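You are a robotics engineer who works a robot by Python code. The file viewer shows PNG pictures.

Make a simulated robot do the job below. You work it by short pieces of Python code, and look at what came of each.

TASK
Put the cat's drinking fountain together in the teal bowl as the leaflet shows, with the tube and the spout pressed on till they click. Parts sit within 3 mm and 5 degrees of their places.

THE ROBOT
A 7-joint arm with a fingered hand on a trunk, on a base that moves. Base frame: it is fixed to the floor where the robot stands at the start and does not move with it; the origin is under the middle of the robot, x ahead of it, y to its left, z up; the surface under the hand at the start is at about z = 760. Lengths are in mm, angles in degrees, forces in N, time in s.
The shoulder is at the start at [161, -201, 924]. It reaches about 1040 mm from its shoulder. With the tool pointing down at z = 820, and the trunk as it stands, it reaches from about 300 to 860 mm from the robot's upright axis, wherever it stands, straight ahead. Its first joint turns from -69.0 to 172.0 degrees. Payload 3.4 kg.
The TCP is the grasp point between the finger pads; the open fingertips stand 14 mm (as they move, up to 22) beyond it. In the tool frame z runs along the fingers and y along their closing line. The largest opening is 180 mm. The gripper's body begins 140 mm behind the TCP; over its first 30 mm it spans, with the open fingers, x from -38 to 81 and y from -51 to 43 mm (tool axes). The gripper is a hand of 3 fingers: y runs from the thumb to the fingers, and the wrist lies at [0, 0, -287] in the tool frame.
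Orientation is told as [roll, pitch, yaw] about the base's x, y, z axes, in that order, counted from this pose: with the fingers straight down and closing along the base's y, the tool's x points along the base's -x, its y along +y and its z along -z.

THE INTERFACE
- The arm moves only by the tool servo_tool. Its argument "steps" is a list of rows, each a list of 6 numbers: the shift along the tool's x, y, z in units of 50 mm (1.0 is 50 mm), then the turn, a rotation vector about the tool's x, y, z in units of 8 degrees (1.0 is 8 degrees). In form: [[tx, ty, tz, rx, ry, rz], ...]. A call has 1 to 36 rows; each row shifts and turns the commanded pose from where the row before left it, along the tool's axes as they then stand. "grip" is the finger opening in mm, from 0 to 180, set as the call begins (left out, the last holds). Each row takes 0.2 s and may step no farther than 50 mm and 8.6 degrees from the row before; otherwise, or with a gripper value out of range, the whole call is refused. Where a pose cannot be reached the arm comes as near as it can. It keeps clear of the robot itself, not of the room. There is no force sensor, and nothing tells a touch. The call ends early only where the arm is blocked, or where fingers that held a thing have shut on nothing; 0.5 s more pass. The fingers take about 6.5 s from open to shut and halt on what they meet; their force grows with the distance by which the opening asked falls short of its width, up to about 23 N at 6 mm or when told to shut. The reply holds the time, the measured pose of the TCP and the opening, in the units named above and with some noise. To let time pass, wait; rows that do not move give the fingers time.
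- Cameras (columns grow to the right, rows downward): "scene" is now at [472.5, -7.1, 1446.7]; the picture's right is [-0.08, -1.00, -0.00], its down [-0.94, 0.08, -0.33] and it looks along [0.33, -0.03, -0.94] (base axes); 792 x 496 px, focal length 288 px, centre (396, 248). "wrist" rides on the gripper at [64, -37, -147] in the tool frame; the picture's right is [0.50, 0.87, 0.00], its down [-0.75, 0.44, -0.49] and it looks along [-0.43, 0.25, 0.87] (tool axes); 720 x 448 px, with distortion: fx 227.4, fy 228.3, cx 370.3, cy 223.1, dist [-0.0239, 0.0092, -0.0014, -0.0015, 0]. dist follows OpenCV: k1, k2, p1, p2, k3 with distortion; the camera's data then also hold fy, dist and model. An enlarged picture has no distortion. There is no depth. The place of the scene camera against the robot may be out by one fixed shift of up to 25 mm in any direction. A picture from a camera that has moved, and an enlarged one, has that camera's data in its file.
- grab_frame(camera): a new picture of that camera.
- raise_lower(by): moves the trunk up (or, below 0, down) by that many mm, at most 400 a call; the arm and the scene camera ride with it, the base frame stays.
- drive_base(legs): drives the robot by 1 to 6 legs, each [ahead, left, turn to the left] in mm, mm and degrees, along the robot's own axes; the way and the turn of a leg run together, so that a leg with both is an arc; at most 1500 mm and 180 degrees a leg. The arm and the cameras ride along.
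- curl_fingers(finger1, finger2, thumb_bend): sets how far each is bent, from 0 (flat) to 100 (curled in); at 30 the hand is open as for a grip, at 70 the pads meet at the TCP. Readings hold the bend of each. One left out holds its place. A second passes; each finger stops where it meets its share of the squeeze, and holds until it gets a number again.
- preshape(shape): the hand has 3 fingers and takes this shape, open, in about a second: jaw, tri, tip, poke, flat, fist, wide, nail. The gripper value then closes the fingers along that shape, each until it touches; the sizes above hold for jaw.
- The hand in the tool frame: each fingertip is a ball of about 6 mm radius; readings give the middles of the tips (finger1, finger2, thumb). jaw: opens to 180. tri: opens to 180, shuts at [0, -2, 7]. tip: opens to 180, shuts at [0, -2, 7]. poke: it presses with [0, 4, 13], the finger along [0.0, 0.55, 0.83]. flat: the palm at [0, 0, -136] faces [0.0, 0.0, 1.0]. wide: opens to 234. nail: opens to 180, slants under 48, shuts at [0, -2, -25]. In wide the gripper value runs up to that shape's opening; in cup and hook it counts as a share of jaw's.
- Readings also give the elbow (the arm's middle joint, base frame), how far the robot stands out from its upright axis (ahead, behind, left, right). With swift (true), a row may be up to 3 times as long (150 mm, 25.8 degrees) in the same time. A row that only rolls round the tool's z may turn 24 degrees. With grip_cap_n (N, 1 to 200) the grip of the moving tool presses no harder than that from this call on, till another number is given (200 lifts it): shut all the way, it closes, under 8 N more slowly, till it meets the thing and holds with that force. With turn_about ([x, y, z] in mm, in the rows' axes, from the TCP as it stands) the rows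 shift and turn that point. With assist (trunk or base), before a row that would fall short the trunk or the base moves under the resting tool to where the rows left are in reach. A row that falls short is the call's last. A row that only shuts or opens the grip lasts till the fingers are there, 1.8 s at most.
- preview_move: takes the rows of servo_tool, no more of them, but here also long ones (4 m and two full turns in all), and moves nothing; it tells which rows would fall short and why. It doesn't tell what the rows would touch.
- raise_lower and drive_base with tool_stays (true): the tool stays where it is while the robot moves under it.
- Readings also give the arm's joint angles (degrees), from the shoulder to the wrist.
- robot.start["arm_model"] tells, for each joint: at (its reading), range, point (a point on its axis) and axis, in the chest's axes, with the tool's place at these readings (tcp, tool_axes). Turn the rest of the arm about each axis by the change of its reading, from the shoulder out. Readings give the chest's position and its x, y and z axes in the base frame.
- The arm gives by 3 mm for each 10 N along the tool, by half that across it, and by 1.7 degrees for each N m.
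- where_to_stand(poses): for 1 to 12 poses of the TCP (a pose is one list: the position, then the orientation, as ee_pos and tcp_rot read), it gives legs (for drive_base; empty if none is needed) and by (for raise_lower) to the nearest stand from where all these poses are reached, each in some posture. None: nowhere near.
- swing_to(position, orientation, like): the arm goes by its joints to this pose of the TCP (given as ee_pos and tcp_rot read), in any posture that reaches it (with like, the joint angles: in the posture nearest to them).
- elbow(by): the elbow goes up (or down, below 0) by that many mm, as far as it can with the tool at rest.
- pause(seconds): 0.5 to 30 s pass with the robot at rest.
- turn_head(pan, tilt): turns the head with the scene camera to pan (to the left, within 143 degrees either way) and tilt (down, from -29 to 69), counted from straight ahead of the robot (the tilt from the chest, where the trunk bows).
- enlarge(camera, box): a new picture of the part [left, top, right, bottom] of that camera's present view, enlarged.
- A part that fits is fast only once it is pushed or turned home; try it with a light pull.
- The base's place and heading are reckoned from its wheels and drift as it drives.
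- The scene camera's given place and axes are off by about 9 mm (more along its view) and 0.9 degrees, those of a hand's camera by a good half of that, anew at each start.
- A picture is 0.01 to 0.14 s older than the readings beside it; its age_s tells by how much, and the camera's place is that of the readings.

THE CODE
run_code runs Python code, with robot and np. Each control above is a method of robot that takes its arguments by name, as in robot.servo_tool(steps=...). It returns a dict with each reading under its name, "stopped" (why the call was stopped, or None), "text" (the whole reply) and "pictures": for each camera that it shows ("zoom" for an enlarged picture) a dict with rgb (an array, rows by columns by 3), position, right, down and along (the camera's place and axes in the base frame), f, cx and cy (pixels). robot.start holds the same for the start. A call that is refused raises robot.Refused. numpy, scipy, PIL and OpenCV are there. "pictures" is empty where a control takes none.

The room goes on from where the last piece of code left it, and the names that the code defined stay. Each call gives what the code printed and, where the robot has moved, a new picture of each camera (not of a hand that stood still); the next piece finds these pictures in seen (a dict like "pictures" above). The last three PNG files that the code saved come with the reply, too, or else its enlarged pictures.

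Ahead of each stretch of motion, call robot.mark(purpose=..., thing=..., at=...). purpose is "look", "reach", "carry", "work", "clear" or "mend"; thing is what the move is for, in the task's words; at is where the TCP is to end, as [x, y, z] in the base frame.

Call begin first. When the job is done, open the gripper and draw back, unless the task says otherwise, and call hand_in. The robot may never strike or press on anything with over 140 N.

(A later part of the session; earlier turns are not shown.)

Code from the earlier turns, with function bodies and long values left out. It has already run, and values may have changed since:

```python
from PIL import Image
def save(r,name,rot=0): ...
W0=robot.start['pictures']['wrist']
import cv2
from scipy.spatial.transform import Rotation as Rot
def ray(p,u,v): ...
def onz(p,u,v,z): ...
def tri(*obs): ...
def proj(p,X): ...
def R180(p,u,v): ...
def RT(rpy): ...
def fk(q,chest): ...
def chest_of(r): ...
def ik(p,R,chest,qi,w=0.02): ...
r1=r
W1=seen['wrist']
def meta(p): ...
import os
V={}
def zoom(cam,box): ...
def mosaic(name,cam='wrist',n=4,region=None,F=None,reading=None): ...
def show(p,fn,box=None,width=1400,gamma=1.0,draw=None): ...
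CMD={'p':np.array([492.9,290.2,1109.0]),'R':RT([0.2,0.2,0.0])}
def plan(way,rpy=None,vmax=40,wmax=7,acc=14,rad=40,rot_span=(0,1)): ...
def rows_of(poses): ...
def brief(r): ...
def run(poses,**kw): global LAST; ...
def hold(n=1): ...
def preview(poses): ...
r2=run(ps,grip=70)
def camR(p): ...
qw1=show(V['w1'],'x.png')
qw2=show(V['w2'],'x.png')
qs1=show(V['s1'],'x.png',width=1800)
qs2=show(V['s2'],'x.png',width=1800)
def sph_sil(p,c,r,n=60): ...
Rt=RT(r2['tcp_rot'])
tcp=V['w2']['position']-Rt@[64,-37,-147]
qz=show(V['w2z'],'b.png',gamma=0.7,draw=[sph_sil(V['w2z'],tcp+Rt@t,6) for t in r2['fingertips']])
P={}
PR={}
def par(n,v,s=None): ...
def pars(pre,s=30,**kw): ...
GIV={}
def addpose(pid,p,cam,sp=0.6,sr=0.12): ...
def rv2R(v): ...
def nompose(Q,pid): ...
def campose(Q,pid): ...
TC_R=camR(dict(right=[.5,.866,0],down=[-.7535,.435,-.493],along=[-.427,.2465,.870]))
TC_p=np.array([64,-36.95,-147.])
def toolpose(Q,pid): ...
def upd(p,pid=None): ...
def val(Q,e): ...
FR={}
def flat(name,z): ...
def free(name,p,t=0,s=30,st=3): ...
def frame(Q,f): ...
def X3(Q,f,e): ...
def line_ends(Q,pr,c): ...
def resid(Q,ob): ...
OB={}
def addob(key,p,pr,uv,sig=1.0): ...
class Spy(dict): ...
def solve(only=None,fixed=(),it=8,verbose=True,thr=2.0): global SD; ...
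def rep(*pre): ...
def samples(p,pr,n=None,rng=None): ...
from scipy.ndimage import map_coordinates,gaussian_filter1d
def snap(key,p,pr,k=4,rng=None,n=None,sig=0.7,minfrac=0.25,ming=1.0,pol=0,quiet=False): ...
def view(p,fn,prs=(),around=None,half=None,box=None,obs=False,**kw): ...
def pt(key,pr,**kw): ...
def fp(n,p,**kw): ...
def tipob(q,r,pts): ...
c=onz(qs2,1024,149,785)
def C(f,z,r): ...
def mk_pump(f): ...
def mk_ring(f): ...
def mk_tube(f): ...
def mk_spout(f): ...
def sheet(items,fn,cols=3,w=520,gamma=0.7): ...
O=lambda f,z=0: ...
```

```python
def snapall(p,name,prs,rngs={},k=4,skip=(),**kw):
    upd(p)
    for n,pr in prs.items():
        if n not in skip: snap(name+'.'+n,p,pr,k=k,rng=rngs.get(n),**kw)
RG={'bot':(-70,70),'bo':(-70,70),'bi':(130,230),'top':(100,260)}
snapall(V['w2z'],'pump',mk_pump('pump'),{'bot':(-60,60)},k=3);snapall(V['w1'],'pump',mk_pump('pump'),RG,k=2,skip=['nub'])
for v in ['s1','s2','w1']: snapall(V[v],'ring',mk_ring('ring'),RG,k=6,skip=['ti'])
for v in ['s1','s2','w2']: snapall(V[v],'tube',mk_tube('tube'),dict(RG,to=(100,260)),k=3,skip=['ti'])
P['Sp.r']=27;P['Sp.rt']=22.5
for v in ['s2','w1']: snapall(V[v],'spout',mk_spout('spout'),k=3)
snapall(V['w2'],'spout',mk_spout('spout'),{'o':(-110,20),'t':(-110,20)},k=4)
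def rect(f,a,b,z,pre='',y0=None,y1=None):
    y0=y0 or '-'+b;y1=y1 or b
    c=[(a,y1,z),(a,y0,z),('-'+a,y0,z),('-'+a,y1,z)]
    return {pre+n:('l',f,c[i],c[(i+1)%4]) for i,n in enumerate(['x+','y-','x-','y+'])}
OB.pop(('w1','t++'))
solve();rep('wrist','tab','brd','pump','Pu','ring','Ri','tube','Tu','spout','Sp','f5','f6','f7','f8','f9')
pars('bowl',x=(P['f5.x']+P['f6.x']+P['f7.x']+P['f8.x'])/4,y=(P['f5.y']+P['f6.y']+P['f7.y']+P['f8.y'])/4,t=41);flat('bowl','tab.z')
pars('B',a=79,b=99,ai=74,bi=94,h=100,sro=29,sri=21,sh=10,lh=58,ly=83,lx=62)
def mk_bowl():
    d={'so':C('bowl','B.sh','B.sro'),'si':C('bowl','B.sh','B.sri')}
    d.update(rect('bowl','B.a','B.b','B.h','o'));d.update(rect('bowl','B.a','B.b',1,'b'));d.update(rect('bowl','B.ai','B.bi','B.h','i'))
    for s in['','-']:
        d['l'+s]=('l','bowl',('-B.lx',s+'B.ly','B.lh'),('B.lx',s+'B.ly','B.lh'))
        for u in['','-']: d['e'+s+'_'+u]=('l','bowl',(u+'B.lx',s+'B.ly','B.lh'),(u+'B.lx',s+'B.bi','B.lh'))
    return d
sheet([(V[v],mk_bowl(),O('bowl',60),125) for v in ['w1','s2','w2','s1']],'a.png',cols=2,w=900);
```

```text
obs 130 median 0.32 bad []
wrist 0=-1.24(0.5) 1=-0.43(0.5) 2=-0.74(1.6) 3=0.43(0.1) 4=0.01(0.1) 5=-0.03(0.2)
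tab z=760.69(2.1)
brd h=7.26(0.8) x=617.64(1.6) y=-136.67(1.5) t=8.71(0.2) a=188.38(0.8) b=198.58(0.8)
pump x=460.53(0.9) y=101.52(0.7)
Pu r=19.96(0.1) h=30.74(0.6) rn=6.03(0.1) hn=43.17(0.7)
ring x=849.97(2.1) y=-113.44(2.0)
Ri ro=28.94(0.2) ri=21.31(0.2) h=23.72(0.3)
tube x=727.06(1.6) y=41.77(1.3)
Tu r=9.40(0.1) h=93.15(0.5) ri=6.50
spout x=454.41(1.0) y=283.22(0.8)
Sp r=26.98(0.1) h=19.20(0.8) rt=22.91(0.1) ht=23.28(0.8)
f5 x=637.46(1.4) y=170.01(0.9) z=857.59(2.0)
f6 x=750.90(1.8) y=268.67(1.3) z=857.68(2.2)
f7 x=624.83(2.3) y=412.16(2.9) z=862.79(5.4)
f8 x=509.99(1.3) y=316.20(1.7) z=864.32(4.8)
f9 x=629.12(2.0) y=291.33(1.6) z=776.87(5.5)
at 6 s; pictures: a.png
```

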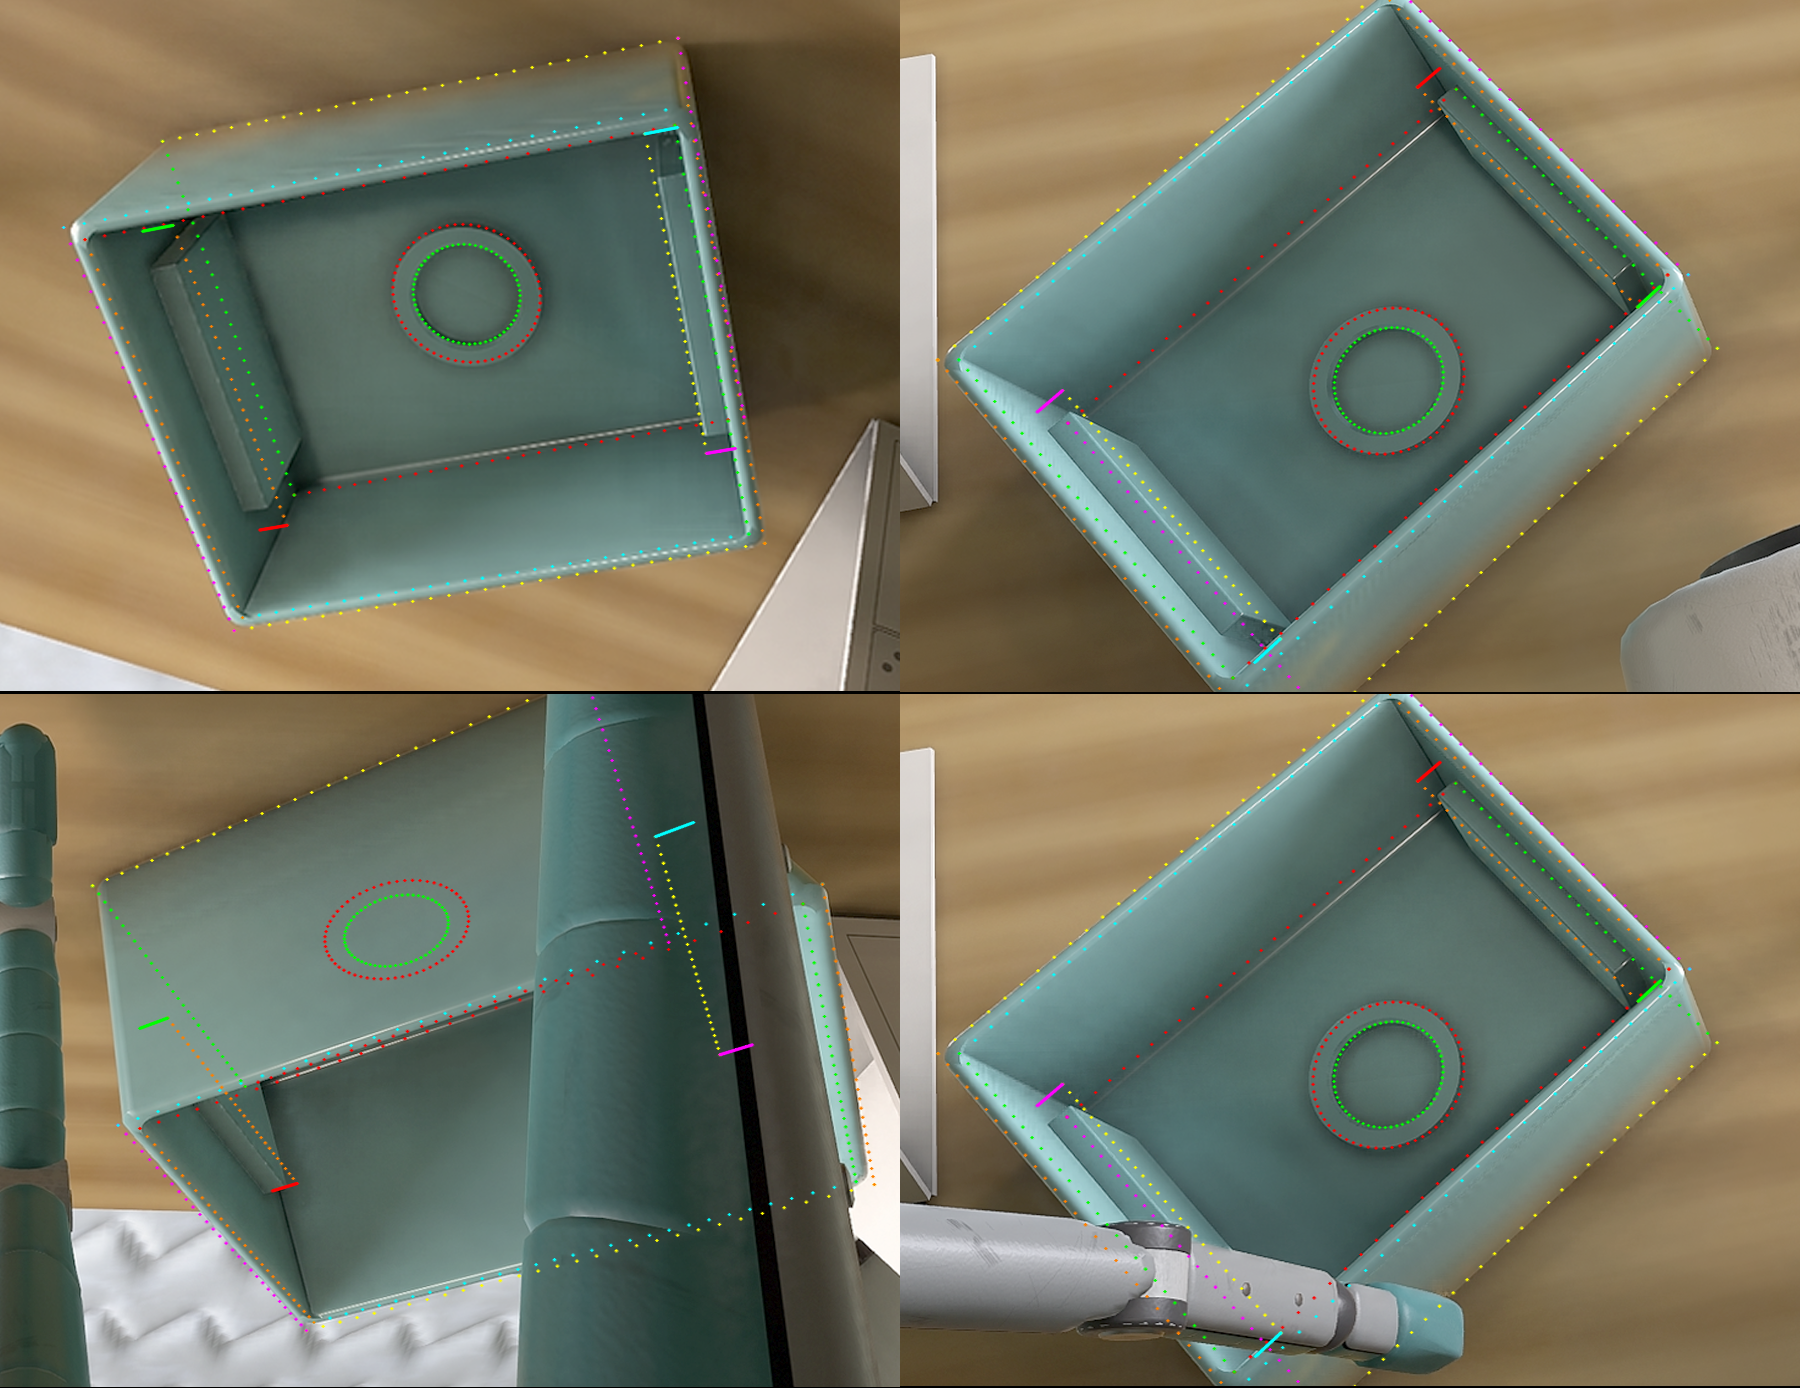

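```python
qs=sheet([(V[v],mk_bowl(),O('bowl',60),125) for v in ['w1','s2','w2','s1']],'dat/x.png',cols=2,w=900);os.remove('dat/x.png')
def lp(q,sx,y,uv): addob(f'ledge{sx}{y}',q,('p','bowl',(sx+'B.lx',y,'B.lh')),uv,2.0)
for a in [('-','-B.ly',(176,265)),('-','-B.bi',(151,268)),('','-B.ly',(267,508)),('','-B.bi',(244,511)),('-','B.ly',(660,177)),('','B.ly',(707,436))]: lp(qs[0],*a)
for a in [('','-B.ly',(1438,101)),('','-B.bi',(1455,87)),('-','-B.ly',(1614,281)),('-','-B.bi',(1632,265)),('','B.ly',(1071,411)),('','B.bi',(1050,429)),('-','B.ly',(1243,615)),('-','B.bi',(1222,634))]: lp(qs[1],*a)
for a in [('','-B.ly',(293,1183)),('','-B.bi',(272,1190))]: lp(qs[2],*a)
par('B.rw',2.5,0.5)
def rim(side,sg):
    A,Bm='B.ai B.rw','B.bi B.rw';nA,nB='-B.ai -B.rw','-B.bi -B.rw';z='B.h -B.rw'
    c=[(A,Bm,z),(A,nB,z),(nA,nB,z),(nA,Bm,z)];i=['x+','y-','x-','y+'].index(side)
    return ('cyl','bowl',c[i],c[(i+1)%4],'B.rw',sg)
RIM={s+o:rim(s,sg) for s in['x+','y-','x-','y+'] for o,sg in[('i',1),('o',-1)]}
BW=mk_bowl()
for v in['w1','s1','s2']: snapall(V[v],'bowl',{k:BW[k] for k in['so','si','bx-']},k=3)
snapall(V['w2'],'bowl',{k:BW[k] for k in['bx-']},k=3)
solve()
for v,ks in[('w1',['x+o','y-o','y+o','x-i']),('s2',['x+o','y-o','y+o','x-i']),('s1',['x+o','y-o','x-i']),('w2',['x+o','y-o','x-i'])]: snapall(V[v],'rim',{k:RIM[k] for k in ks},k=4)
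BRD=rect('brd','brd.a','brd.b',0)
solve();rep('wrist','tab','brd','pump','Pu','bowl','B')
def intool(q,u,v,axis,value):
    upd(q);tp,Rt=toolpose(P,q['pid']);o,d=ray(q,u,v);o=Rt.T@(o-tp);d=Rt.T@d;return o+d*(value-o[axis])/d[axis]
for nm,uv,x in[('knuckle',(376,405),9),('knuckle outer',(325,403),9),('k inner',(427,412),9),('prox outer',(313,470),0),('prox outer2',(280,700),0),('prox outer3',(252,878),0),('prox in',(430,500),0),('prox in',(455,770),0),('dip',(556,362),7),('mid in',(490,432),0),('dip in',(565,400),0),('mid out',(470,372),5)]: print(nm,intool(qw2,*uv,0,x))
print('open: ',intool(qw1,329,400,0,9),intool(qw1,272,400,0,9))
print(toolpose(P,'w2'))
```

```text
obs 153 median 0.33 bad [(('w2', 'ledge-B.ly'), 2.4), (('w2', 'ledge-B.bi'), 2.0)]
obs 167 median 0.35 bad [(('w2', 'ledge-B.ly'), 2.2), (('s2', 'rim.y+o'), 7.3), (('w2', 'rim.y-o'), 3.7)]
wrist 0=-0.94(0.4) 1=-0.59(0.4) 2=-0.46(1.6) 3=0.39(0.1) 4=-0.09(0.1) 5=-0.01(0.2)
tab z=761.40(2.0)
brd h=7.04(0.6) x=617.73(1.6) y=-137.14(1.4) t=8.63(0.2) a=188.43(0.7) b=198.72(0.8)
pump x=460.80(0.9) y=101.32(0.6)
Pu r=19.95(0.1) h=30.24(0.5) rn=6.02(0.1) hn=42.64(0.5)
bowl x=630.94(1.3) y=291.74(0.9) t=40.38(0.2)
B a=79.45(0.4) b=99.00(30.0) ai=73.73(0.3) bi=93.45(0.5) h=99.10(0.6) sro=28.93(0.1) sri=21.12(0.1) sh=11.27(0.8) lh=63.93(0.7) ly=84.48(0.4) lx=49.69(0.3) rw=3.03(0.2)
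knuckle [  9.   -71.35 -80.32]
knuckle outer [  9.   -76.11 -84.69]
k inner [  9.   -65.12 -76.57]
prox outer [  0.   -73.28 -89.59]
prox outer2 [   0.    -54.5  -119.74]
prox outer3 [   0.    -46.69 -132.57]
prox in [  0.   -57.08 -86.59]
prox in [   0.    -34.89 -121.9 ]
dip [  7.   -55.15 -31.44]
mid in [  0.   -57.46 -62.62]
dip in [  0.   -48.52 -35.91]
mid out [  5.   -68.34 -51.88]
open:  [  9.   -76.24 -83.7 ] [  9.   -80.56 -88.47]
(array([462.69, 103.99, 864.78]), array([[-0.94,  0.34,  0.  ],
       [ 0.34,  0.94,  0.  ],
       [ 0.  ,  0.  , -1.  ]]))
at 6 s; pictures: none, as the robot has not moved
```

```python
OB.pop(('s2','rim.y+o'));OB.pop(('w2','rim.y-o'))
def sync(pid):
    tp,Rt=toolpose(P,pid);print('sync',tp-CMD['p'],np.degrees(Rot.from_matrix(Rt@CMD['R'].T).as_rotvec()));CMD['p']=tp.copy();CMD['R']=Rt.copy()
sync('w2')
robot.mark(purpose='reach',thing='pump',at=[460.8,101.5,788.5])
r=run(plan([[460.8,101.5,820],[460.8,101.5,788.5]],[0,0,-19.6],vmax=20,acc=9),grip=54)
r3=run(hold(1),grip=30,grip_cap_n=12)
```

```text
sync [-1.31  0.99 -0.22] [ 0.17 -0.02  0.11]
t 7.5 stopped None ee [461.6, 101.3, 789.0] [-0.5, -0.1, -19.9] cmd [460.8 101.5 788.5] open 55.0 bend [58.0, 58.0, 58.0] 
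 tips [[28.2, 16.4, 7.2], [-29.3, 16.7, 7.0], [-0.9, -32.5, 6.3]] q [146.3, 31.2, -83.9, 137.5, 120.7, -86.8, 36.3] chest [149.6, 108.6, 931.7]
t 8.7 stopped None ee [461.5, 101.3, 788.7] [-0.5, -0.1, -19.9] cmd [460.8 101.5 788.5] open 38.7 bend [63.0, 63.0, 61.0] 
 tips [[19.7, 12.8, 5.8], [-19.8, 11.6, 6.2], [0.1, -22.6, 6.5]] q [146.2, 31.2, -84.0, 137.5, 120.7, -86.8, 36.3] chest [149.6, 108.6, 931.7]
at 9 s; pictures: scene, wrist
```

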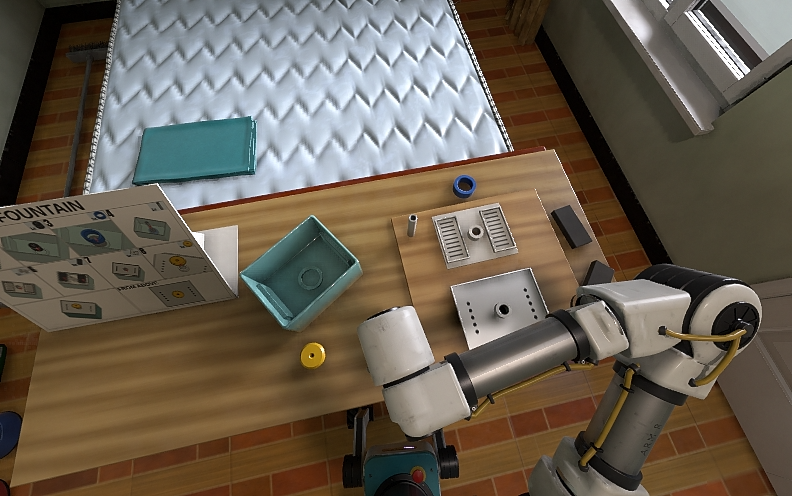

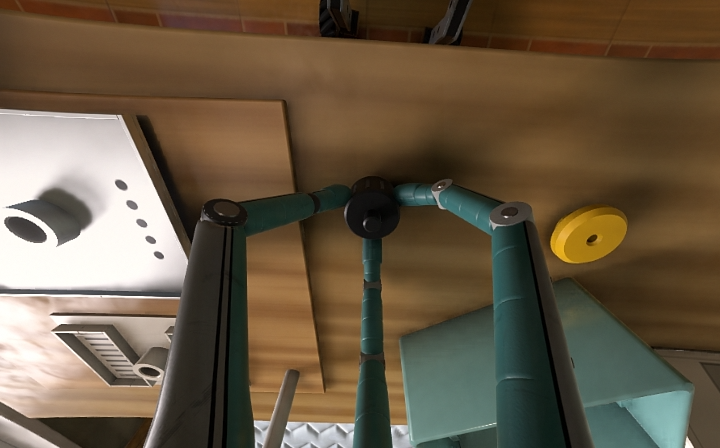

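```python
import inspect
READ={}
def fing_caps(pid):
    r=READ.get(pid)
    if r is None or GIV[pid][2]!='wrist': return []
    tp,Rt=toolpose(P,pid);out=[]
    for t,d in zip(r['fingertips'],[(.866,.5),(-.866,.5),(0,-1)]):
        rt=t[0]*d[0]+t[1]*d[1];rk=np.interp(rt,[6,23,41,96],[60,66,71,76]);rd=np.interp(rt,[6,41,96],[26,55,92])
        pl=[(30,-140),(rk,-80),(rd,-31),(rt,t[2])];pl=[tp+Rt@[a*d[0],a*d[1],z] for a,z in pl]
        out+=[(pl[0],pl[1],13),(pl[1],pl[2],11),(pl[2],pl[3],8.5)]
    return out
OCC=[]   # extra occluders: (frame,z0,z1,r)
def occl(p,X,own=None):
    c=p['position'];D=X-c;L=np.linalg.norm(D,axis=1);D=D/L[:,None];hid=np.zeros(len(X),bool)
    caps=fing_caps(p['pid'])+[(X3(P,f,(0,0,a)),X3(P,f,(0,0,b)),r) for f,a,b,r in OCC if f!=own]
    for A,B,r in caps:
        for t in np.linspace(0,1,14):
            S=A+t*(B-A)-c;s=D@S;hid|=(S@S-s*s<r*r)&(s>0)&(s<L+3)
    o,R=frame(P,'bowl');cl=R.T@(c-o);Dl=D@R
    for ax,v,w in[(0,P['B.ai']+3,P['B.bi']+7),(1,P['B.bi']+3,P['B.ai']+7)]:
        for sg in(1,-1):
            s=(sg*v-cl[ax])/Dl[:,ax];Y=cl+Dl*s[:,None];hid|=(s>0)&(s<L-12)&(np.abs(Y[:,1-ax])<w)&(Y[:,2]<P['B.h']+3)&(Y[:,2]>0)
    return hid
def snap(key,p,pr,k=4,rng=None,n=None,sig=0.7,minfrac=0.2,ming=1.0,pol=0,quiet=True,occ=True):
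    circ=pr[0]=='c';n=n or (72 if circ else 60)
    rng=rng or ((0,355) if circ else (0.06,0.94))
    X=samples(p,pr,n,rng);OB.pop((p['pid'],key),None)
    front=(X-p['position'])@p['along']>5
    uv=proj(p,X);T=np.gradient(uv,axis=0);T/=np.linalg.norm(T,axis=1)[:,None];Nn=np.c_[T[:,1],-T[:,0]]
    off=np.arange(-k-3,k+3.01,0.25);h,w=p['rgb'].shape[:2]
    ok=front&(uv[:,0]>k+8)&(uv[:,0]<w-k-8)&(uv[:,1]>k+8)&(uv[:,1]<h-k-8)
    if occ: ok&=~occl(p,X,pr[1])
    if ok.sum()<max(6,minfrac*n): return 0
    ang=np.radians(np.linspace(*rng,n))[ok];uv,T,Nn=uv[ok],T[ok],Nn[ok];n0=n;n=len(uv)
    if 'sq' not in p: p['sq']=(np.sqrt(p['rgb'].astype(np.float32)+4)*16)
    S=0
    for dt in(-2,-1,0,1,2):
        G=uv[:,None]+Nn[:,None]*off[None,:,None]+T[:,None]*dt
        S=S+cv2.remap(p['sq'],G[...,0].astype(np.float32),G[...,1].astype(np.float32),cv2.INTER_LINEAR)/5
    D=gaussian_filter1d(S,3,axis=1,order=1)*4;M=np.linalg.norm(D,axis=2)/1.73
    if pol: M=M*(D.sum(2)*pol>0)
    Mn=M/(M.max(1,keepdims=True)+ming*2)
    if circ:
        t=ang;g=np.arange(-k,k+.01,max(.5,k/10));c=np.array(np.meshgrid(g,g,g)).reshape(3,-1).T;mod=c@np.stack([np.ones(n),np.cos(t),np.sin(t)])
        mod=mod[np.abs(mod).max(1)<=k]
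    else:
        t=np.linalg.norm(uv-uv[0],axis=1);t/=t[-1];g=np.arange(-k,k+.01,.5);c=np.array(np.meshgrid(g,g)).reshape(2,-1).T;mod=c@np.stack([1-t,t])
    sc=Mn[np.arange(n)[None],np.round((mod-off[0])*4).astype(int)].sum(1)*(1-0.3*(mod**2).mean(1)/k/k)
    m=mod[sc.argmax()];out=[]
    for i in range(n):
        j=int(round((m[i]-off[0])*4));a=j-5+M[i,j-5:j+6].argmax()
        if abs(a-j)<5 and M[i,a]>ming: out.append(uv[i]+Nn[i]*off[a])
    if len(out)<max(5,minfrac*n0,0.5*n):
        if not quiet: print('miss',p['pid'],key,len(out))
        return 0
    addob(key,p,pr,out,sig);return len(out)
par('L.dr',3.6,1)
def mk_lid(f):
    d=rect(f,'L.a','L.b','L.h','o')
    for i in range(5):
        for s in['','-']: d[f'dot{s}{i}']=('c',f,(f'{2-i}*L.dx',s+'L.dy','L.fl'),'L.dr')
    d['ho']=C(f,'L.hh','L.ro');d['hi']=C(f,'L.hh','L.ri');return d
def mk_tray(f):
    d=rect(f,'T.a','T.b','T.h','o');d['ho']=C(f,'T.hh','T.ro');d['hi']=C(f,'T.hh','T.ri');return d
def rimvis(p):
    o,R=frame(P,'bowl');c=R.T@(p['position']-o);ks=[]
    for s,ax,sg,v in[('x+',0,1,80),('x-',0,-1,80),('y+',1,1,100),('y-',1,-1,100)]:
        ks.append(s+('i' if sg*c[ax]>v else 'o'))
    return {k:RIM[k] for k in ks}
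ST={'lid':(mk_lid('lid'),{}),'tray':(mk_tray('tray'),{}),'tube':({k:v for k,v in mk_tube('tube').items() if k!='ti'},dict(RG,to=(100,260))),
    'ring':({k:v for k,v in mk_ring('ring').items() if k!='ti'},RG),'spout':(mk_spout('spout'),{}),'bowl':({k:BW[k] for k in['so','si','bx-','l','l-']},{})}
def observe(p,k=4,names=None,rim=True):
    upd(p)
    for n,(prs,rg) in ST.items():
        if names is None or n in names: snapall(p,n,prs,rg,k=k)
    if rim: snapall(p,'rim',rimvis(p),k=k)
def newview(name,r,n=3,region=None,zreg=(290,150,455,290),cam='wrist'):
    p=mosaic(name,cam,n,region=region,reading=r);addpose(name,p,cam);p['pid']=name;READ[name]=r;upd(p)
    if zreg: z=mosaic(name+'z',cam,6,region=zreg,reading=r);z['pid']=name;upd(z)
    return p
def locate(p,k=7,**kw):
    observe(p,k,**kw);solve(only=[p['pid']+'.'],verbose=False);observe(p,3,**kw);solve(only=[p['pid']+'.']);rep(p['pid'])
READ.update(w1=r1,w2=r2)
p=newview('w3',r3,zreg=(310,165,435,250))
for v in['s1','s2','w1','w2']: observe(V[v],2,names=['lid','tray'],rim=False)
solve()
locate(p);solve();rep('wrist','tab','lid','L','tray','T','bowl','B','Sp','Tu','w2','w3')
view(p,'a.png',obs=True,width=1800);
```

```text
obs 235 median 0.32 bad [(('w2', 'ledge-B.ly'), 2.3), (('w2', 'ledge-B.bi'), 2.2), (('s1', 'tray.oy-'), 2.2), (('s2', 'tray.oy-'), 2.2), (('w1', 'lid.oy-'), 6.8)]
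obs 19 median 0.35 bad []
w3 0=-0.77(0.1) 1=0.20(0.1) 2=0.62(0.1) 3=-0.00(0.0) 4=0.12(0.0) 5=0.01(0.0)
obs 254 median 0.3 bad [(('w2', 't--'), 2.0), (('w2', 'ledge-B.ly'), 2.3), (('w2', 'ledge-B.bi'), 2.2), (('s1', 'tray.oy-'), 2.1), (('s2', 'tray.oy-'), 2.1), (('w1', 'lid.oy-'), 6.9)]
wrist 0=-0.95(0.4) 1=-0.76(0.4) 2=-0.50(1.6) 3=0.33(0.1) 4=-0.09(0.1) 5=-0.01(0.2)
tab z=761.01(1.7)
lid x=519.33(1.3) y=-147.82(0.9) t=8.69(0.2)
L a=79.70(0.2) b=99.79(0.3) h=16.33(0.4) fl=10.65(0.3) dy=70.06(0.2) dx=16.01(0.0) hh=25.36(0.4) ro=18.06(0.1) ri=11.61(0.1) dr=3.99(0.0)
tray x=712.44(1.5) y=-118.51(1.2) t=8.59(0.2)
T a=71.93(0.2) b=92.10(0.3) h=4.05(0.3) hh=23.42(0.4) ro=18.07(0.1) ri=10.64(0.1)
bowl x=631.91(1.1) y=291.94(0.8) t=40.35(0.2)
B a=79.54(0.3) b=99.00(30.0) ai=73.79(0.3) bi=93.78(0.4) h=99.37(0.3) sro=28.99(0.1) sri=21.10(0.1) sh=11.55(0.6) lh=64.06(0.6) ly=84.62(0.4) lx=49.80(0.3) rw=3.19(0.2)
Sp r=27.05(0.1) h=18.25(0.3) rt=22.97(0.1) ht=22.26(0.3)
Tu r=9.46(0.1) h=93.18(0.3) ri=6.50
w2 0=0.66(0.4) 1=0.01(0.4) 2=-0.37(0.4) 3=-0.05(0.1) 4=-0.09(0.1) 5=-0.04(0.1)
w3 0=-0.43(0.4) 1=0.10(0.4) 2=0.20(0.5) 3=0.01(0.1) 4=0.08(0.1) 5=0.00(0.1)
at 9 s; pictures: a.png
```

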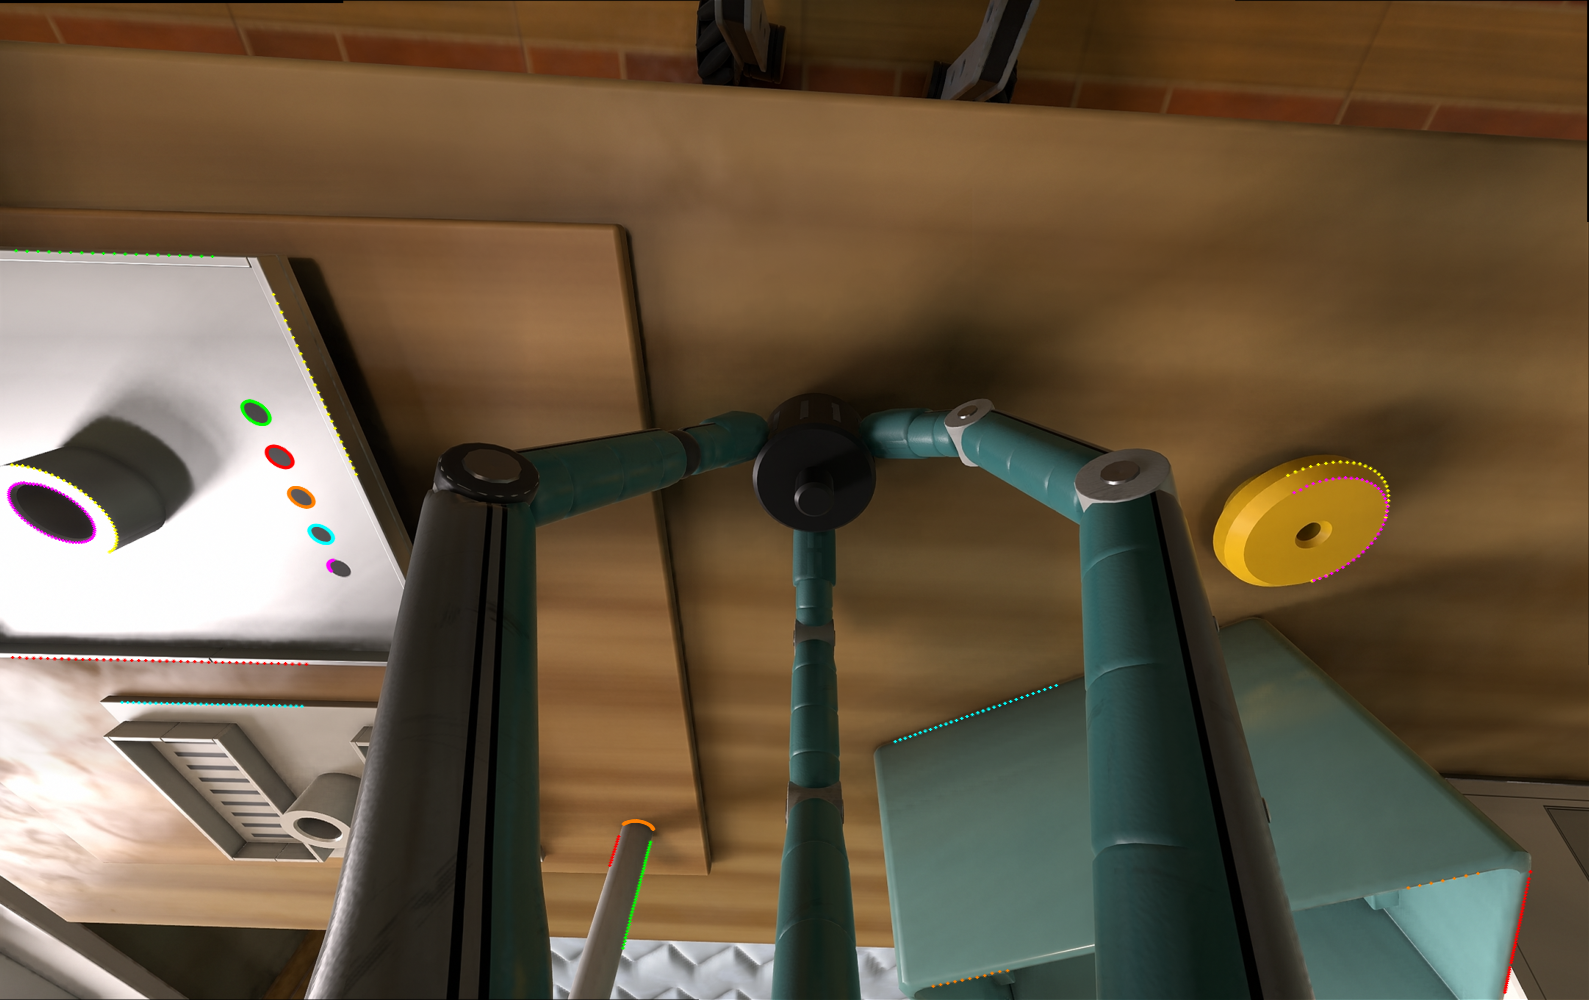

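```python
def prune(thr=3):
    for k in [k for k,o in OB.items() if np.median(np.abs(resid(P,o)))/o['sig']>thr]: OB.pop(k)
prune()
free('pumpG',[P['pump.x'],P['pump.y'],P['tab.z']],st=1);PR['pumpG.z']=(P['tab.z'],0.5)
snapall(V['w3z'],'pumpG',mk_pump('pumpG'),{'bot':(-50,50),'top':(70,290)},k=8);solve(only=['pumpG']);rep('pumpG','pump')
def inhand(f,pid,z=0):
    tp,Rt=toolpose(P,pid);o,R=frame(P,f);a=Rt.T@(o+R[:,2]*z-tp);print(f,'in hand',a,'axis',np.degrees(Rt.T@R[:,2])[:2]);return a,Rt.T@R
inhand('pumpG','w3')
sync('w3')
robot.mark(purpose='carry',thing='pump',at=[631.9,291.9,794.5])
r4=run(plan([[461,102,922],[631.9,291.9,922],[631.9,291.9,826]],[0,0,-19.65],rad=[90,40],vmax=36))
p=newview('w4',r4);locate(p);view(p,'a.png',obs=True);
```

```text
obs 2 median 0.18 bad []
pumpG x=462.09(0.1) y=101.75(0.1) z=761.29(0.3) t=0.00(30.0) rx=0.02(0.3) ry=0.65(0.6)
pump x=461.50 y=101.31
pumpG in hand [ 0.32  0.3  27.2 ] axis [-0.65 -0.2 ]
sync [ 1.54  0.04 -0.02] [-0.39  0.11 -0.24]
t 12.2 stopped None ee [632.0, 290.7, 827.4] [0.1, 0.0, -19.9] cmd [631.9 291.9 826. ] open 38.0 bend [63.0, 62.0, 61.0] 
 tips [[19.7, 12.8, 5.8], [-20.9, 12.2, 6.5], [0.1, -22.6, 6.5]] q [142.8, 0.0, -87.8, 86.2, 113.4, -93.6, 17.1] chest [150.3, 110.6, 933.5]
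obs 15 median 0.34 bad [(('w4', 'bowl.so'), 2.2), (('w4', 'bowl.si'), 2.3)]
w4 0=0.64(0.1) 1=-0.46(0.1) 2=-0.81(0.1) 3=0.04(0.0) 4=-0.13(0.0) 5=0.03(0.0)
at 12 s; pictures: scene, wrist, a.png
```

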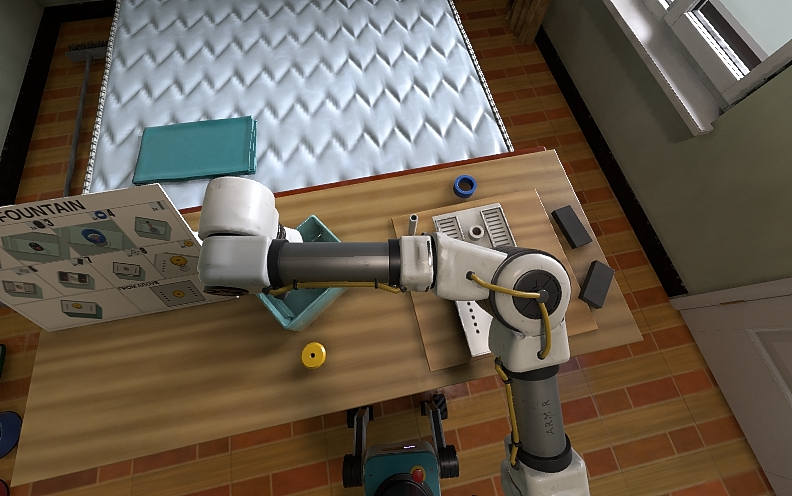

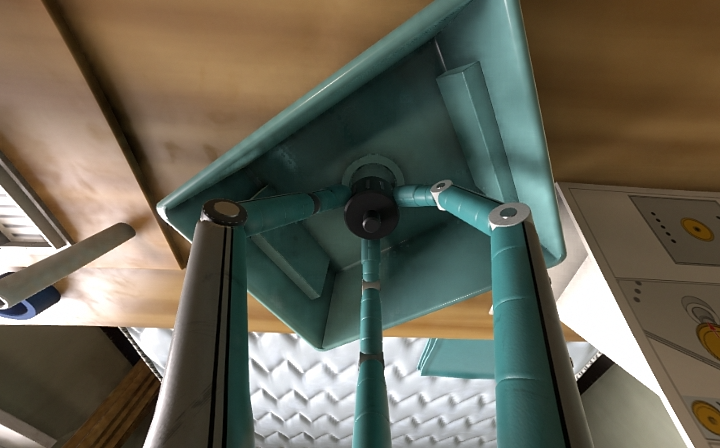

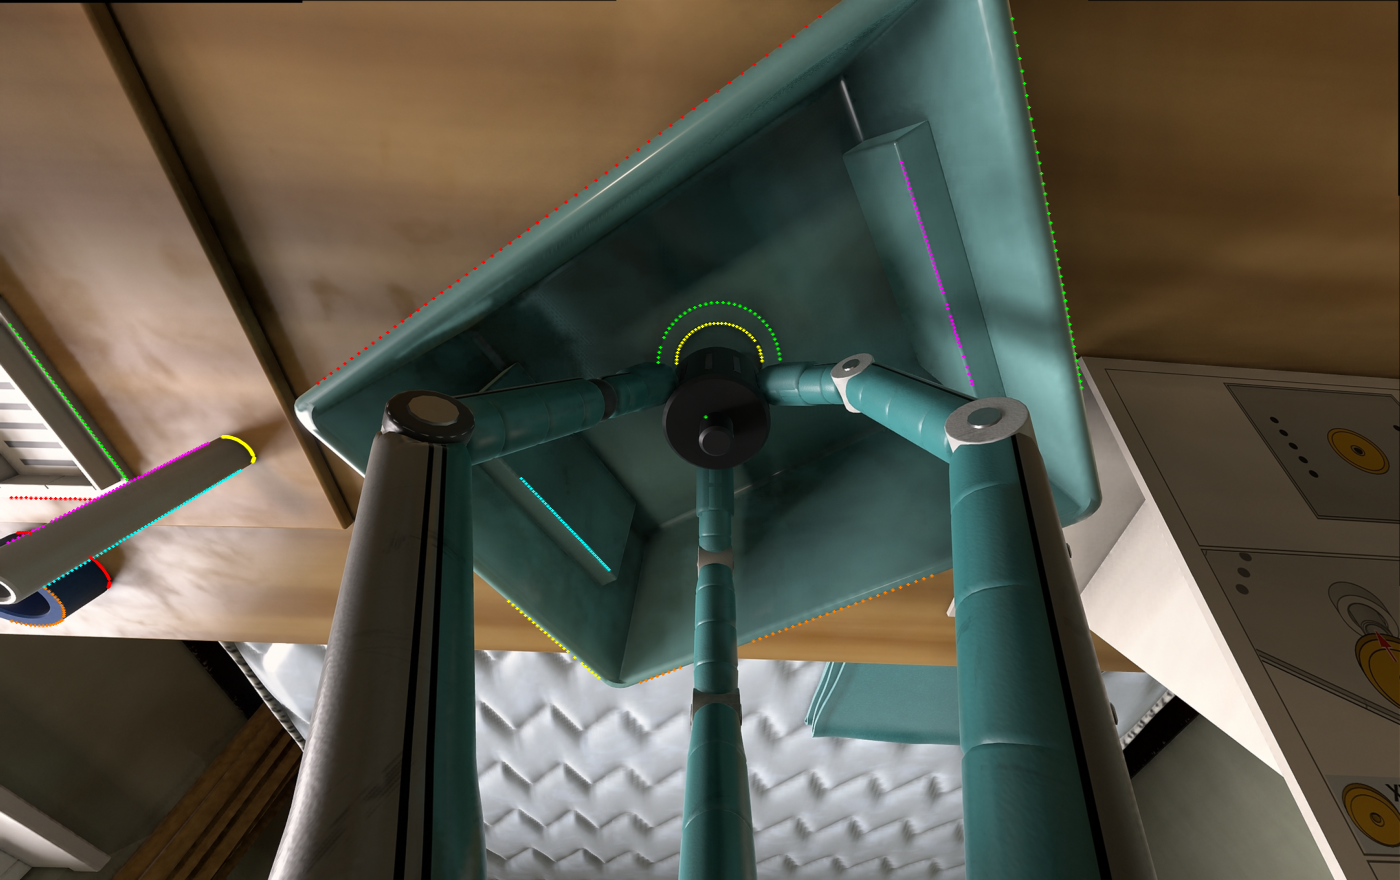

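```python
snapall(V['w4z'],'bowlz',{k:BW[k] for k in['so','si']},{'so':(-85,85),'si':(-80,80)},k=6)
tp,Rt=toolpose(P,'w4');free('pumpH',tp+Rt@[.3,.3,27.2],st=1.5)
snapall(V['w4z'],'pumpH',mk_pump('pumpH'),{'bot':(-50,50),'top':(70,290)},k=8)
solve();rep('wrist','tab','bowl','B','pumpH','w4','ring','Ri','tube');inhand('pumpH','w4');print(toolpose(P,'w4'))
view(V['w4z'],'a.png',list(mk_pump('pumpH').values())+[BW['so'],BW['si']],around=O('pumpH'),half=45,gamma=0.6);
```

```text
obs 275 median 0.29 bad [(('w2', 't--'), 2.0), (('w2', 'ledge-B.ly'), 2.3), (('w2', 'ledge-B.bi'), 2.2), (('s1', 'tray.oy-'), 2.3), (('s2', 'tray.oy-'), 2.3), (('w4', 'bowlz.so'), 2.4)]
wrist 0=-1.03(0.3) 1=-0.89(0.3) 2=0.14(0.8) 3=0.31(0.1) 4=-0.05(0.1) 5=-0.10(0.1)
tab z=760.76(0.6)
bowl x=631.53(0.6) y=292.24(0.5) t=40.45(0.1)
B a=79.58(0.2) b=99.00(30.0) ai=73.79(0.2) bi=93.88(0.2) h=99.29(0.3) sro=29.24(0.1) sri=20.57(0.1) sh=11.62(0.4) lh=63.78(0.4) ly=84.68(0.2) lx=49.77(0.2) rw=3.07(0.1)
pumpH x=633.54(0.6) y=291.39(0.6) z=798.35(0.7) t=0.00(30.0) rx=0.32(0.2) ry=0.45(0.3)
w4 0=0.31(0.5) 1=-0.01(0.5) 2=-0.59(0.4) 3=0.02(0.1) 4=-0.08(0.1) 5=-0.00(0.1)
ring x=851.30(1.1) y=-113.66(1.1)
Ri ro=28.93(0.1) ri=21.39(0.2) h=23.87(0.2)
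tube x=728.49(0.8) y=41.54(0.7)
pumpH in hand [-0.44  0.33 28.43] axis [-0.74 -0.07]
(array([632.91, 291.22, 826.78]), array([[-0.94,  0.34,  0.  ],
       [ 0.34,  0.94,  0.  ],
       [-0.  ,  0.  , -1.  ]]))
at 12 s; pictures: a.png
```

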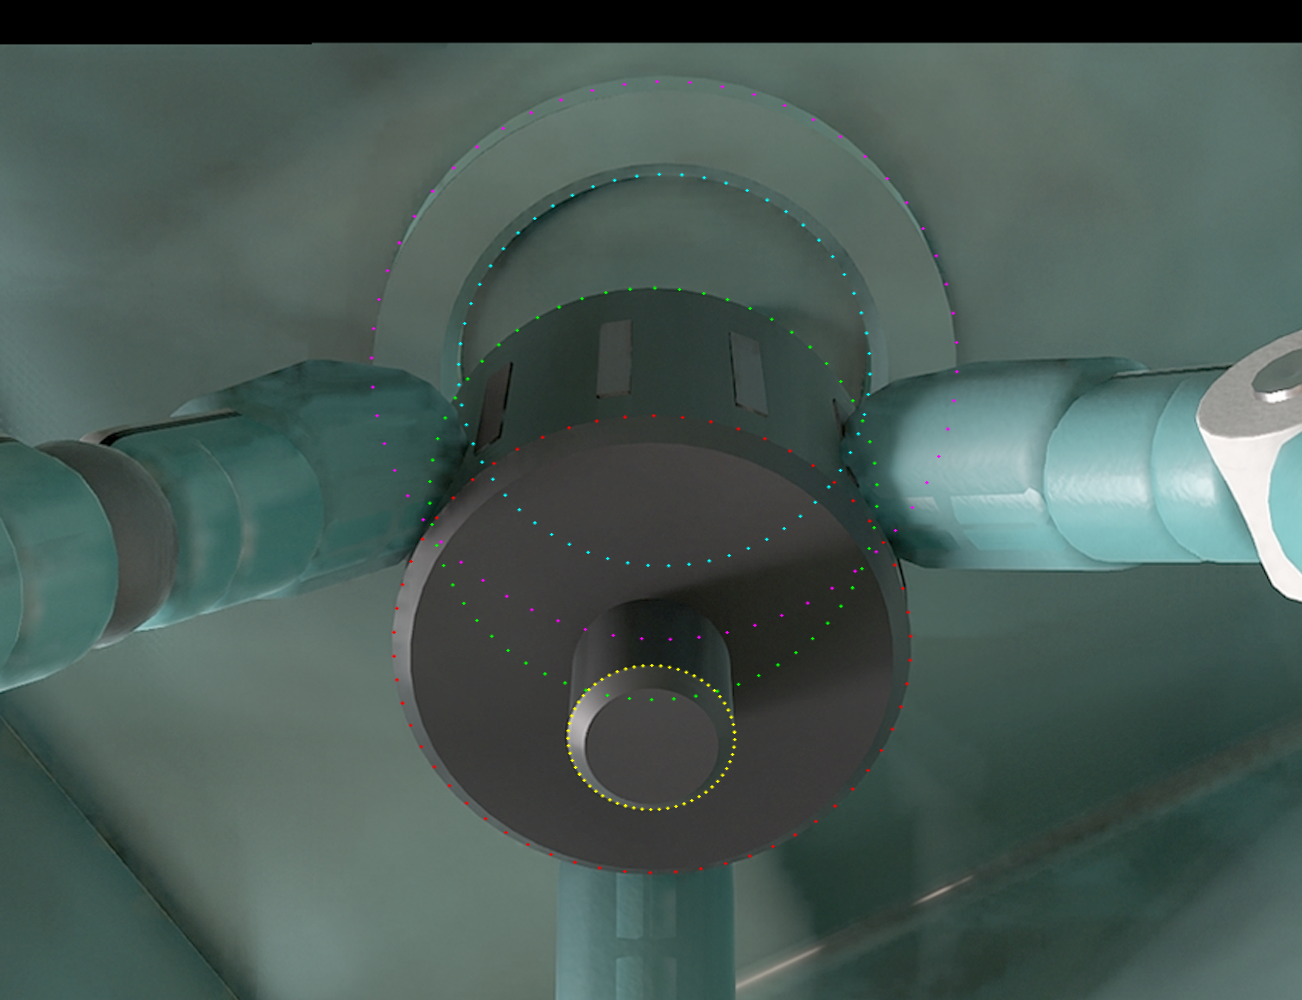

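```python
sync('w4')
tgt=CMD['p']+[-1.7,0.85,0];tgt[2]=793.3
r5=run(plan([[tgt[0],tgt[1],808],tgt],vmax=9,acc=5,rad=8))
p=newview('w5',r5);locate(p)
tp,Rt=toolpose(P,'w5');free('pumpS',tp+Rt@[0,.3,27.5],st=1.5)
snapall(V['w5z'],'pumpS',mk_pump('pumpS'),{'top':(0,355)},k=8,skip=['bot'],occ=False)
solve(only=['pumpS']);rep('pumpS','bowl');inhand('pumpS','w5')
view(V['w5z'],'a.png',list(mk_pump('pumpS').values())+[BW['so'],BW['si']],around=O('pumpS'),half=45,gamma=0.6,width=1000);
```

```text
sync [ 1.01 -0.68  0.78] [ 0.   -0.22 -0.2 ]
t 13.7 stopped None ee [629.6, 291.7, 796.5] [0.1, 0.0, -19.9] cmd [631.21 292.07 793.3 ] open 38.4 bend [63.0, 62.0, 61.0] 
 tips [[19.7, 12.8, 5.8], [-20.9, 12.2, 6.5], [0.1, -22.6, 6.5]] q [141.5, 0.4, -90.2, 88.9, 112.2, -90.4, 18.3] chest [150.6, 110.4, 933.0]
obs 9 median 0.59 bad [(('w5', 'bowl.so'), 3.4), (('w5', 'rim.x+o'), 2.6)]
w5 0=0.06(0.2) 1=0.42(0.2) 2=0.73(0.1) 3=-0.03(0.0) 4=-0.18(0.1) 5=0.02(0.0)
obs 2 median 0.21 bad []
pumpS x=630.83(0.3) y=291.90(0.2) z=768.79(0.3) t=0.00(30.0) rx=0.20(0.3) ry=-0.28(0.3)
bowl x=631.53 y=292.24 t=40.45
pumpS in hand [-0.56  0.25 27.99] axis [-0.06 -0.19]
at 14 s; pictures: scene, wrist, a.png
```

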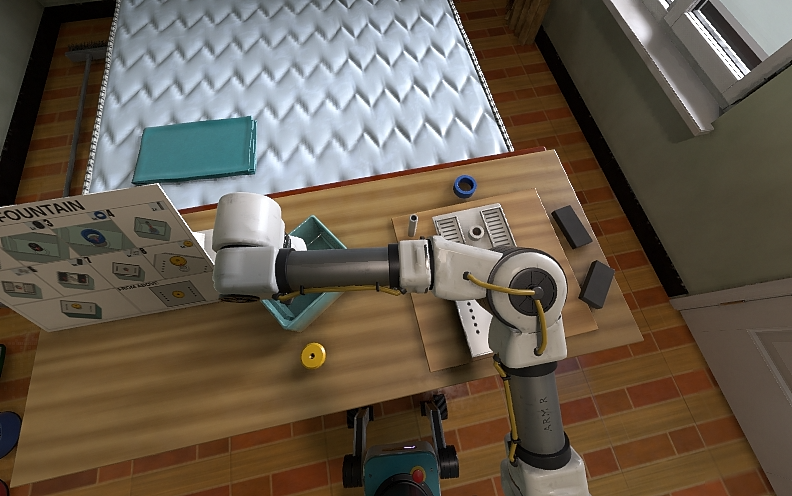

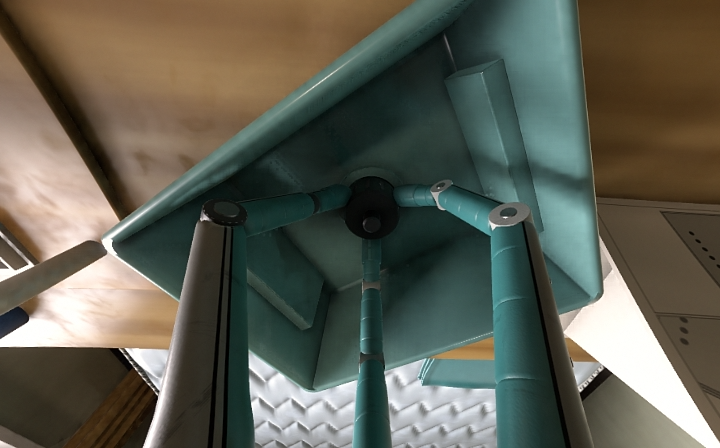

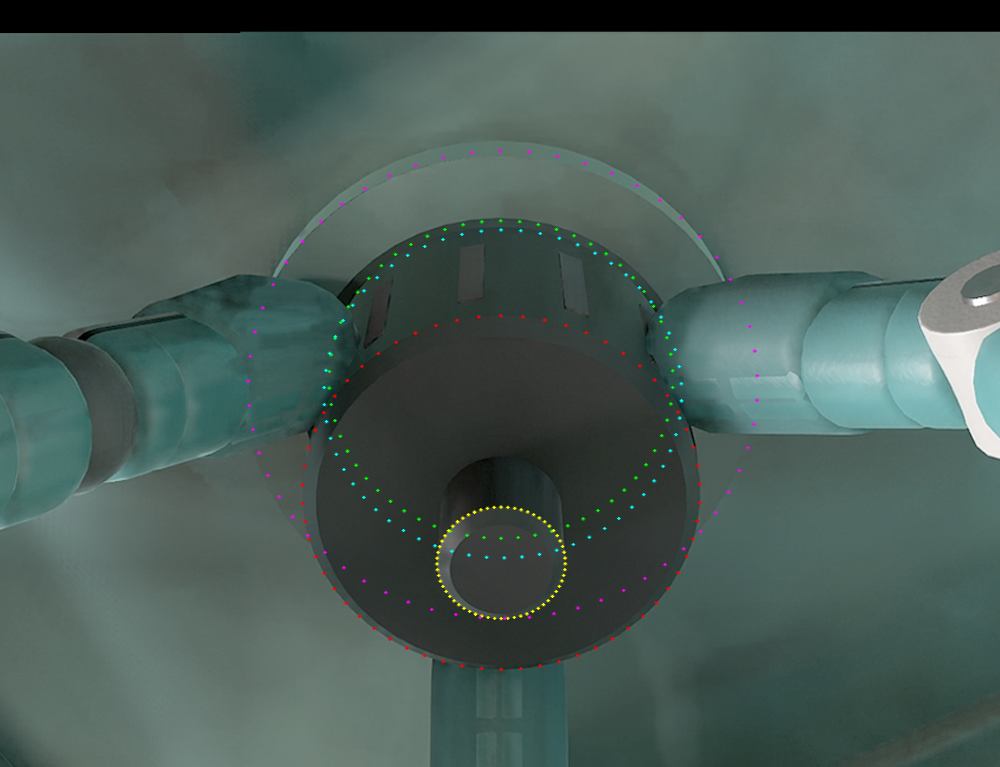

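```python
q4=view(V['w4'],'dat/x.png');os.remove('dat/x.png')
par('B.fl',7,5);par('B.srt',22,1)
addob('lb1',q4,('p','bowl',('-B.lx','B.ly','B.fl')),(845,156),1.0);addob('lb2',q4,('p','bowl',('B.lx','-B.ly','B.fl')),(634,503),1.0)
for k in list(OB):
    if k[1].endswith(('.so','.si')): OB.pop(k)
BW.update(so=C('bowl','B.sh','B.sro'),sb=C('bowl','B.fl','B.sro'),si=C('bowl','B.sh -1.5','B.sri'),st=C('bowl','B.sh','B.srt'))
for s in['','-']: BW['lb'+s]=('l','bowl',('-B.lx',s+'B.ly','B.fl'),('B.lx',s+'B.ly','B.fl'))
q=view(V['w4z'],'dat/x.png',around=O('pumpH'),half=45);os.remove('dat/x.png')
addob('sb',q,BW['sb'],[(665,75),(555,98),(780,100),(455,164),(875,165)],1.5)
addob('so',q,BW['so'],[(665,90),(556,110),(505,133),(372,350),(957,350),(400,240)],1.5)
addob('st',q,BW['st'],[(665,163),(445,345),(886,345),(505,222),(826,224)],1.5)
addob('si',q,BW['si'],[(665,174),(461,352),(869,352),(524,224),(812,231)],1.5)
solve(only=['B.fl','B.sh','B.sr']);rep('B')
for v in['w4','w5','w1','s2']: snapall(V[v],'bowl',{k:BW[k] for k in['lb','lb-']},k=3)
ST['bowl']=({k:BW[k] for k in['bx-','l','l-','lb','lb-']},{})
solve();rep('B','bowl','pumpS','tab','wrist','w5')
```

```text
obs 6 median 0.87 bad [(('w4', 'lb1'), 2.1)]
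B a=79.58 b=99.00 ai=73.79 bi=93.88 h=99.29 sro=28.97(0.1) sri=20.62(0.1) sh=13.27(0.3) lh=63.78 ly=84.68 lx=49.77 rw=3.07 fl=8.49(0.5) srt=22.21(0.1)
obs 288 median 0.31 bad [(('w2', 't--'), 2.0), (('w2', 'ledge-B.ly'), 2.3), (('w2', 'ledge-B.bi'), 2.4), (('s1', 'tray.oy-'), 2.2), (('s2', 'tray.oy-'), 2.2), (('w4', 'bowl.l'), 2.0), (('w1', 'bowl.lb'), 2.2)]
B a=79.20(0.2) b=99.00(30.0) ai=73.47(0.2) bi=93.51(0.2) h=99.45(0.3) sro=28.98(0.1) sri=20.62(0.1) sh=13.00(0.4) lh=64.79(0.3) ly=84.13(0.2) lx=49.52(0.2) rw=3.28(0.1) fl=8.03(0.4) srt=22.21(0.1)
bowl x=630.95(0.6) y=292.05(0.5) t=40.47(0.1)
pumpS x=630.76(0.7) y=291.86(0.5) z=768.86(0.7) t=-0.00(30.0) rx=0.18(0.3) ry=-0.11(0.4)
tab z=760.70(0.6)
wrist 0=-1.06(0.3) 1=-0.87(0.3) 2=-0.16(0.8) 3=0.31(0.1) 4=-0.03(0.1) 5=-0.12(0.1)
w5 0=0.45(0.4) 1=0.52(0.4) 2=0.62(0.3) 3=-0.03(0.1) 4=-0.09(0.1) 5=-0.06(0.1)
at 14 s; pictures: none, as the robot has not moved
```

```python
rep('ring');print(toolpose(P,'w5')[0],CMD['p'])
CMD['p'][0]-=0.6
def pv(poses):
    t=robot.preview_move(steps=rows_of(poses))['text'];ok=t.startswith('every row')
    if not ok: print(t)
    return ok
x,y=P['ring.x'],P['ring.y']
ps=plan([[CMD['p'][0],CMD['p'][1],915],[x,y,900],[x,y,782]],[0,0,-19.6],rad=[45,70],vmax=42)
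assert pv(ps)
robot.mark(purpose='clear',thing='pump',at=[631,292,900])
run(hold(1),grip=50)
robot.mark(purpose='reach',thing='blue foam ring',at=[x,y,782])
r6=run(ps,grip=78)
p=newview('w6',r6);locate(p);print(toolpose(P,'w6')[0])
view(V['w6z'],'a.png',mk_ring('ring'),around=O('ring',10),half=50,gamma=0.7,width=1000);
```

```text
ring x=851.04(1.1) y=-113.43(1.0)
[630.27 291.85 796.56] [631.21 292.07 793.3 ]
t 14.9 stopped None ee [629.4, 292.1, 795.8] [0.1, 0.0, -19.9] cmd [630.61 292.07 793.3 ] open 50.3 bend [59.0, 59.0, 59.0] 
 tips [[25.9, 16.7, 6.7], [-26.1, 16.0, 6.7], [-0.7, -30.0, 6.2]] q [141.4, 0.3, -90.3, 88.9, 112.2, -90.3, 18.3] chest [150.4, 110.5, 933.0]
t 19.3 stopped None ee [852.2, -112.1, 781.2] [0.2, 0.0, -19.3] cmd [ 851.04 -113.43  782.  ] open 77.8 bend [53.0, 53.0, 53.0] 
 tips [[39.6, 22.3, 7.7], [-39.6, 23.3, 7.1], [0.4, -45.1, 6.7]] q [133.2, 27.6, -92.9, 63.8, 99.6, -98.8, -34.1] chest [150.6, 107.8, 934.3]
obs 8 median 0.37 bad []
w6 0=0.23(0.2) 1=0.75(0.2) 2=-0.37(0.1) 3=-0.04(0.1) 4=-0.17(0.1) 5=-0.04(0.0)
[ 852.15 -110.59  781.78]
at 19 s; pictures: scene, wrist, a.png
```

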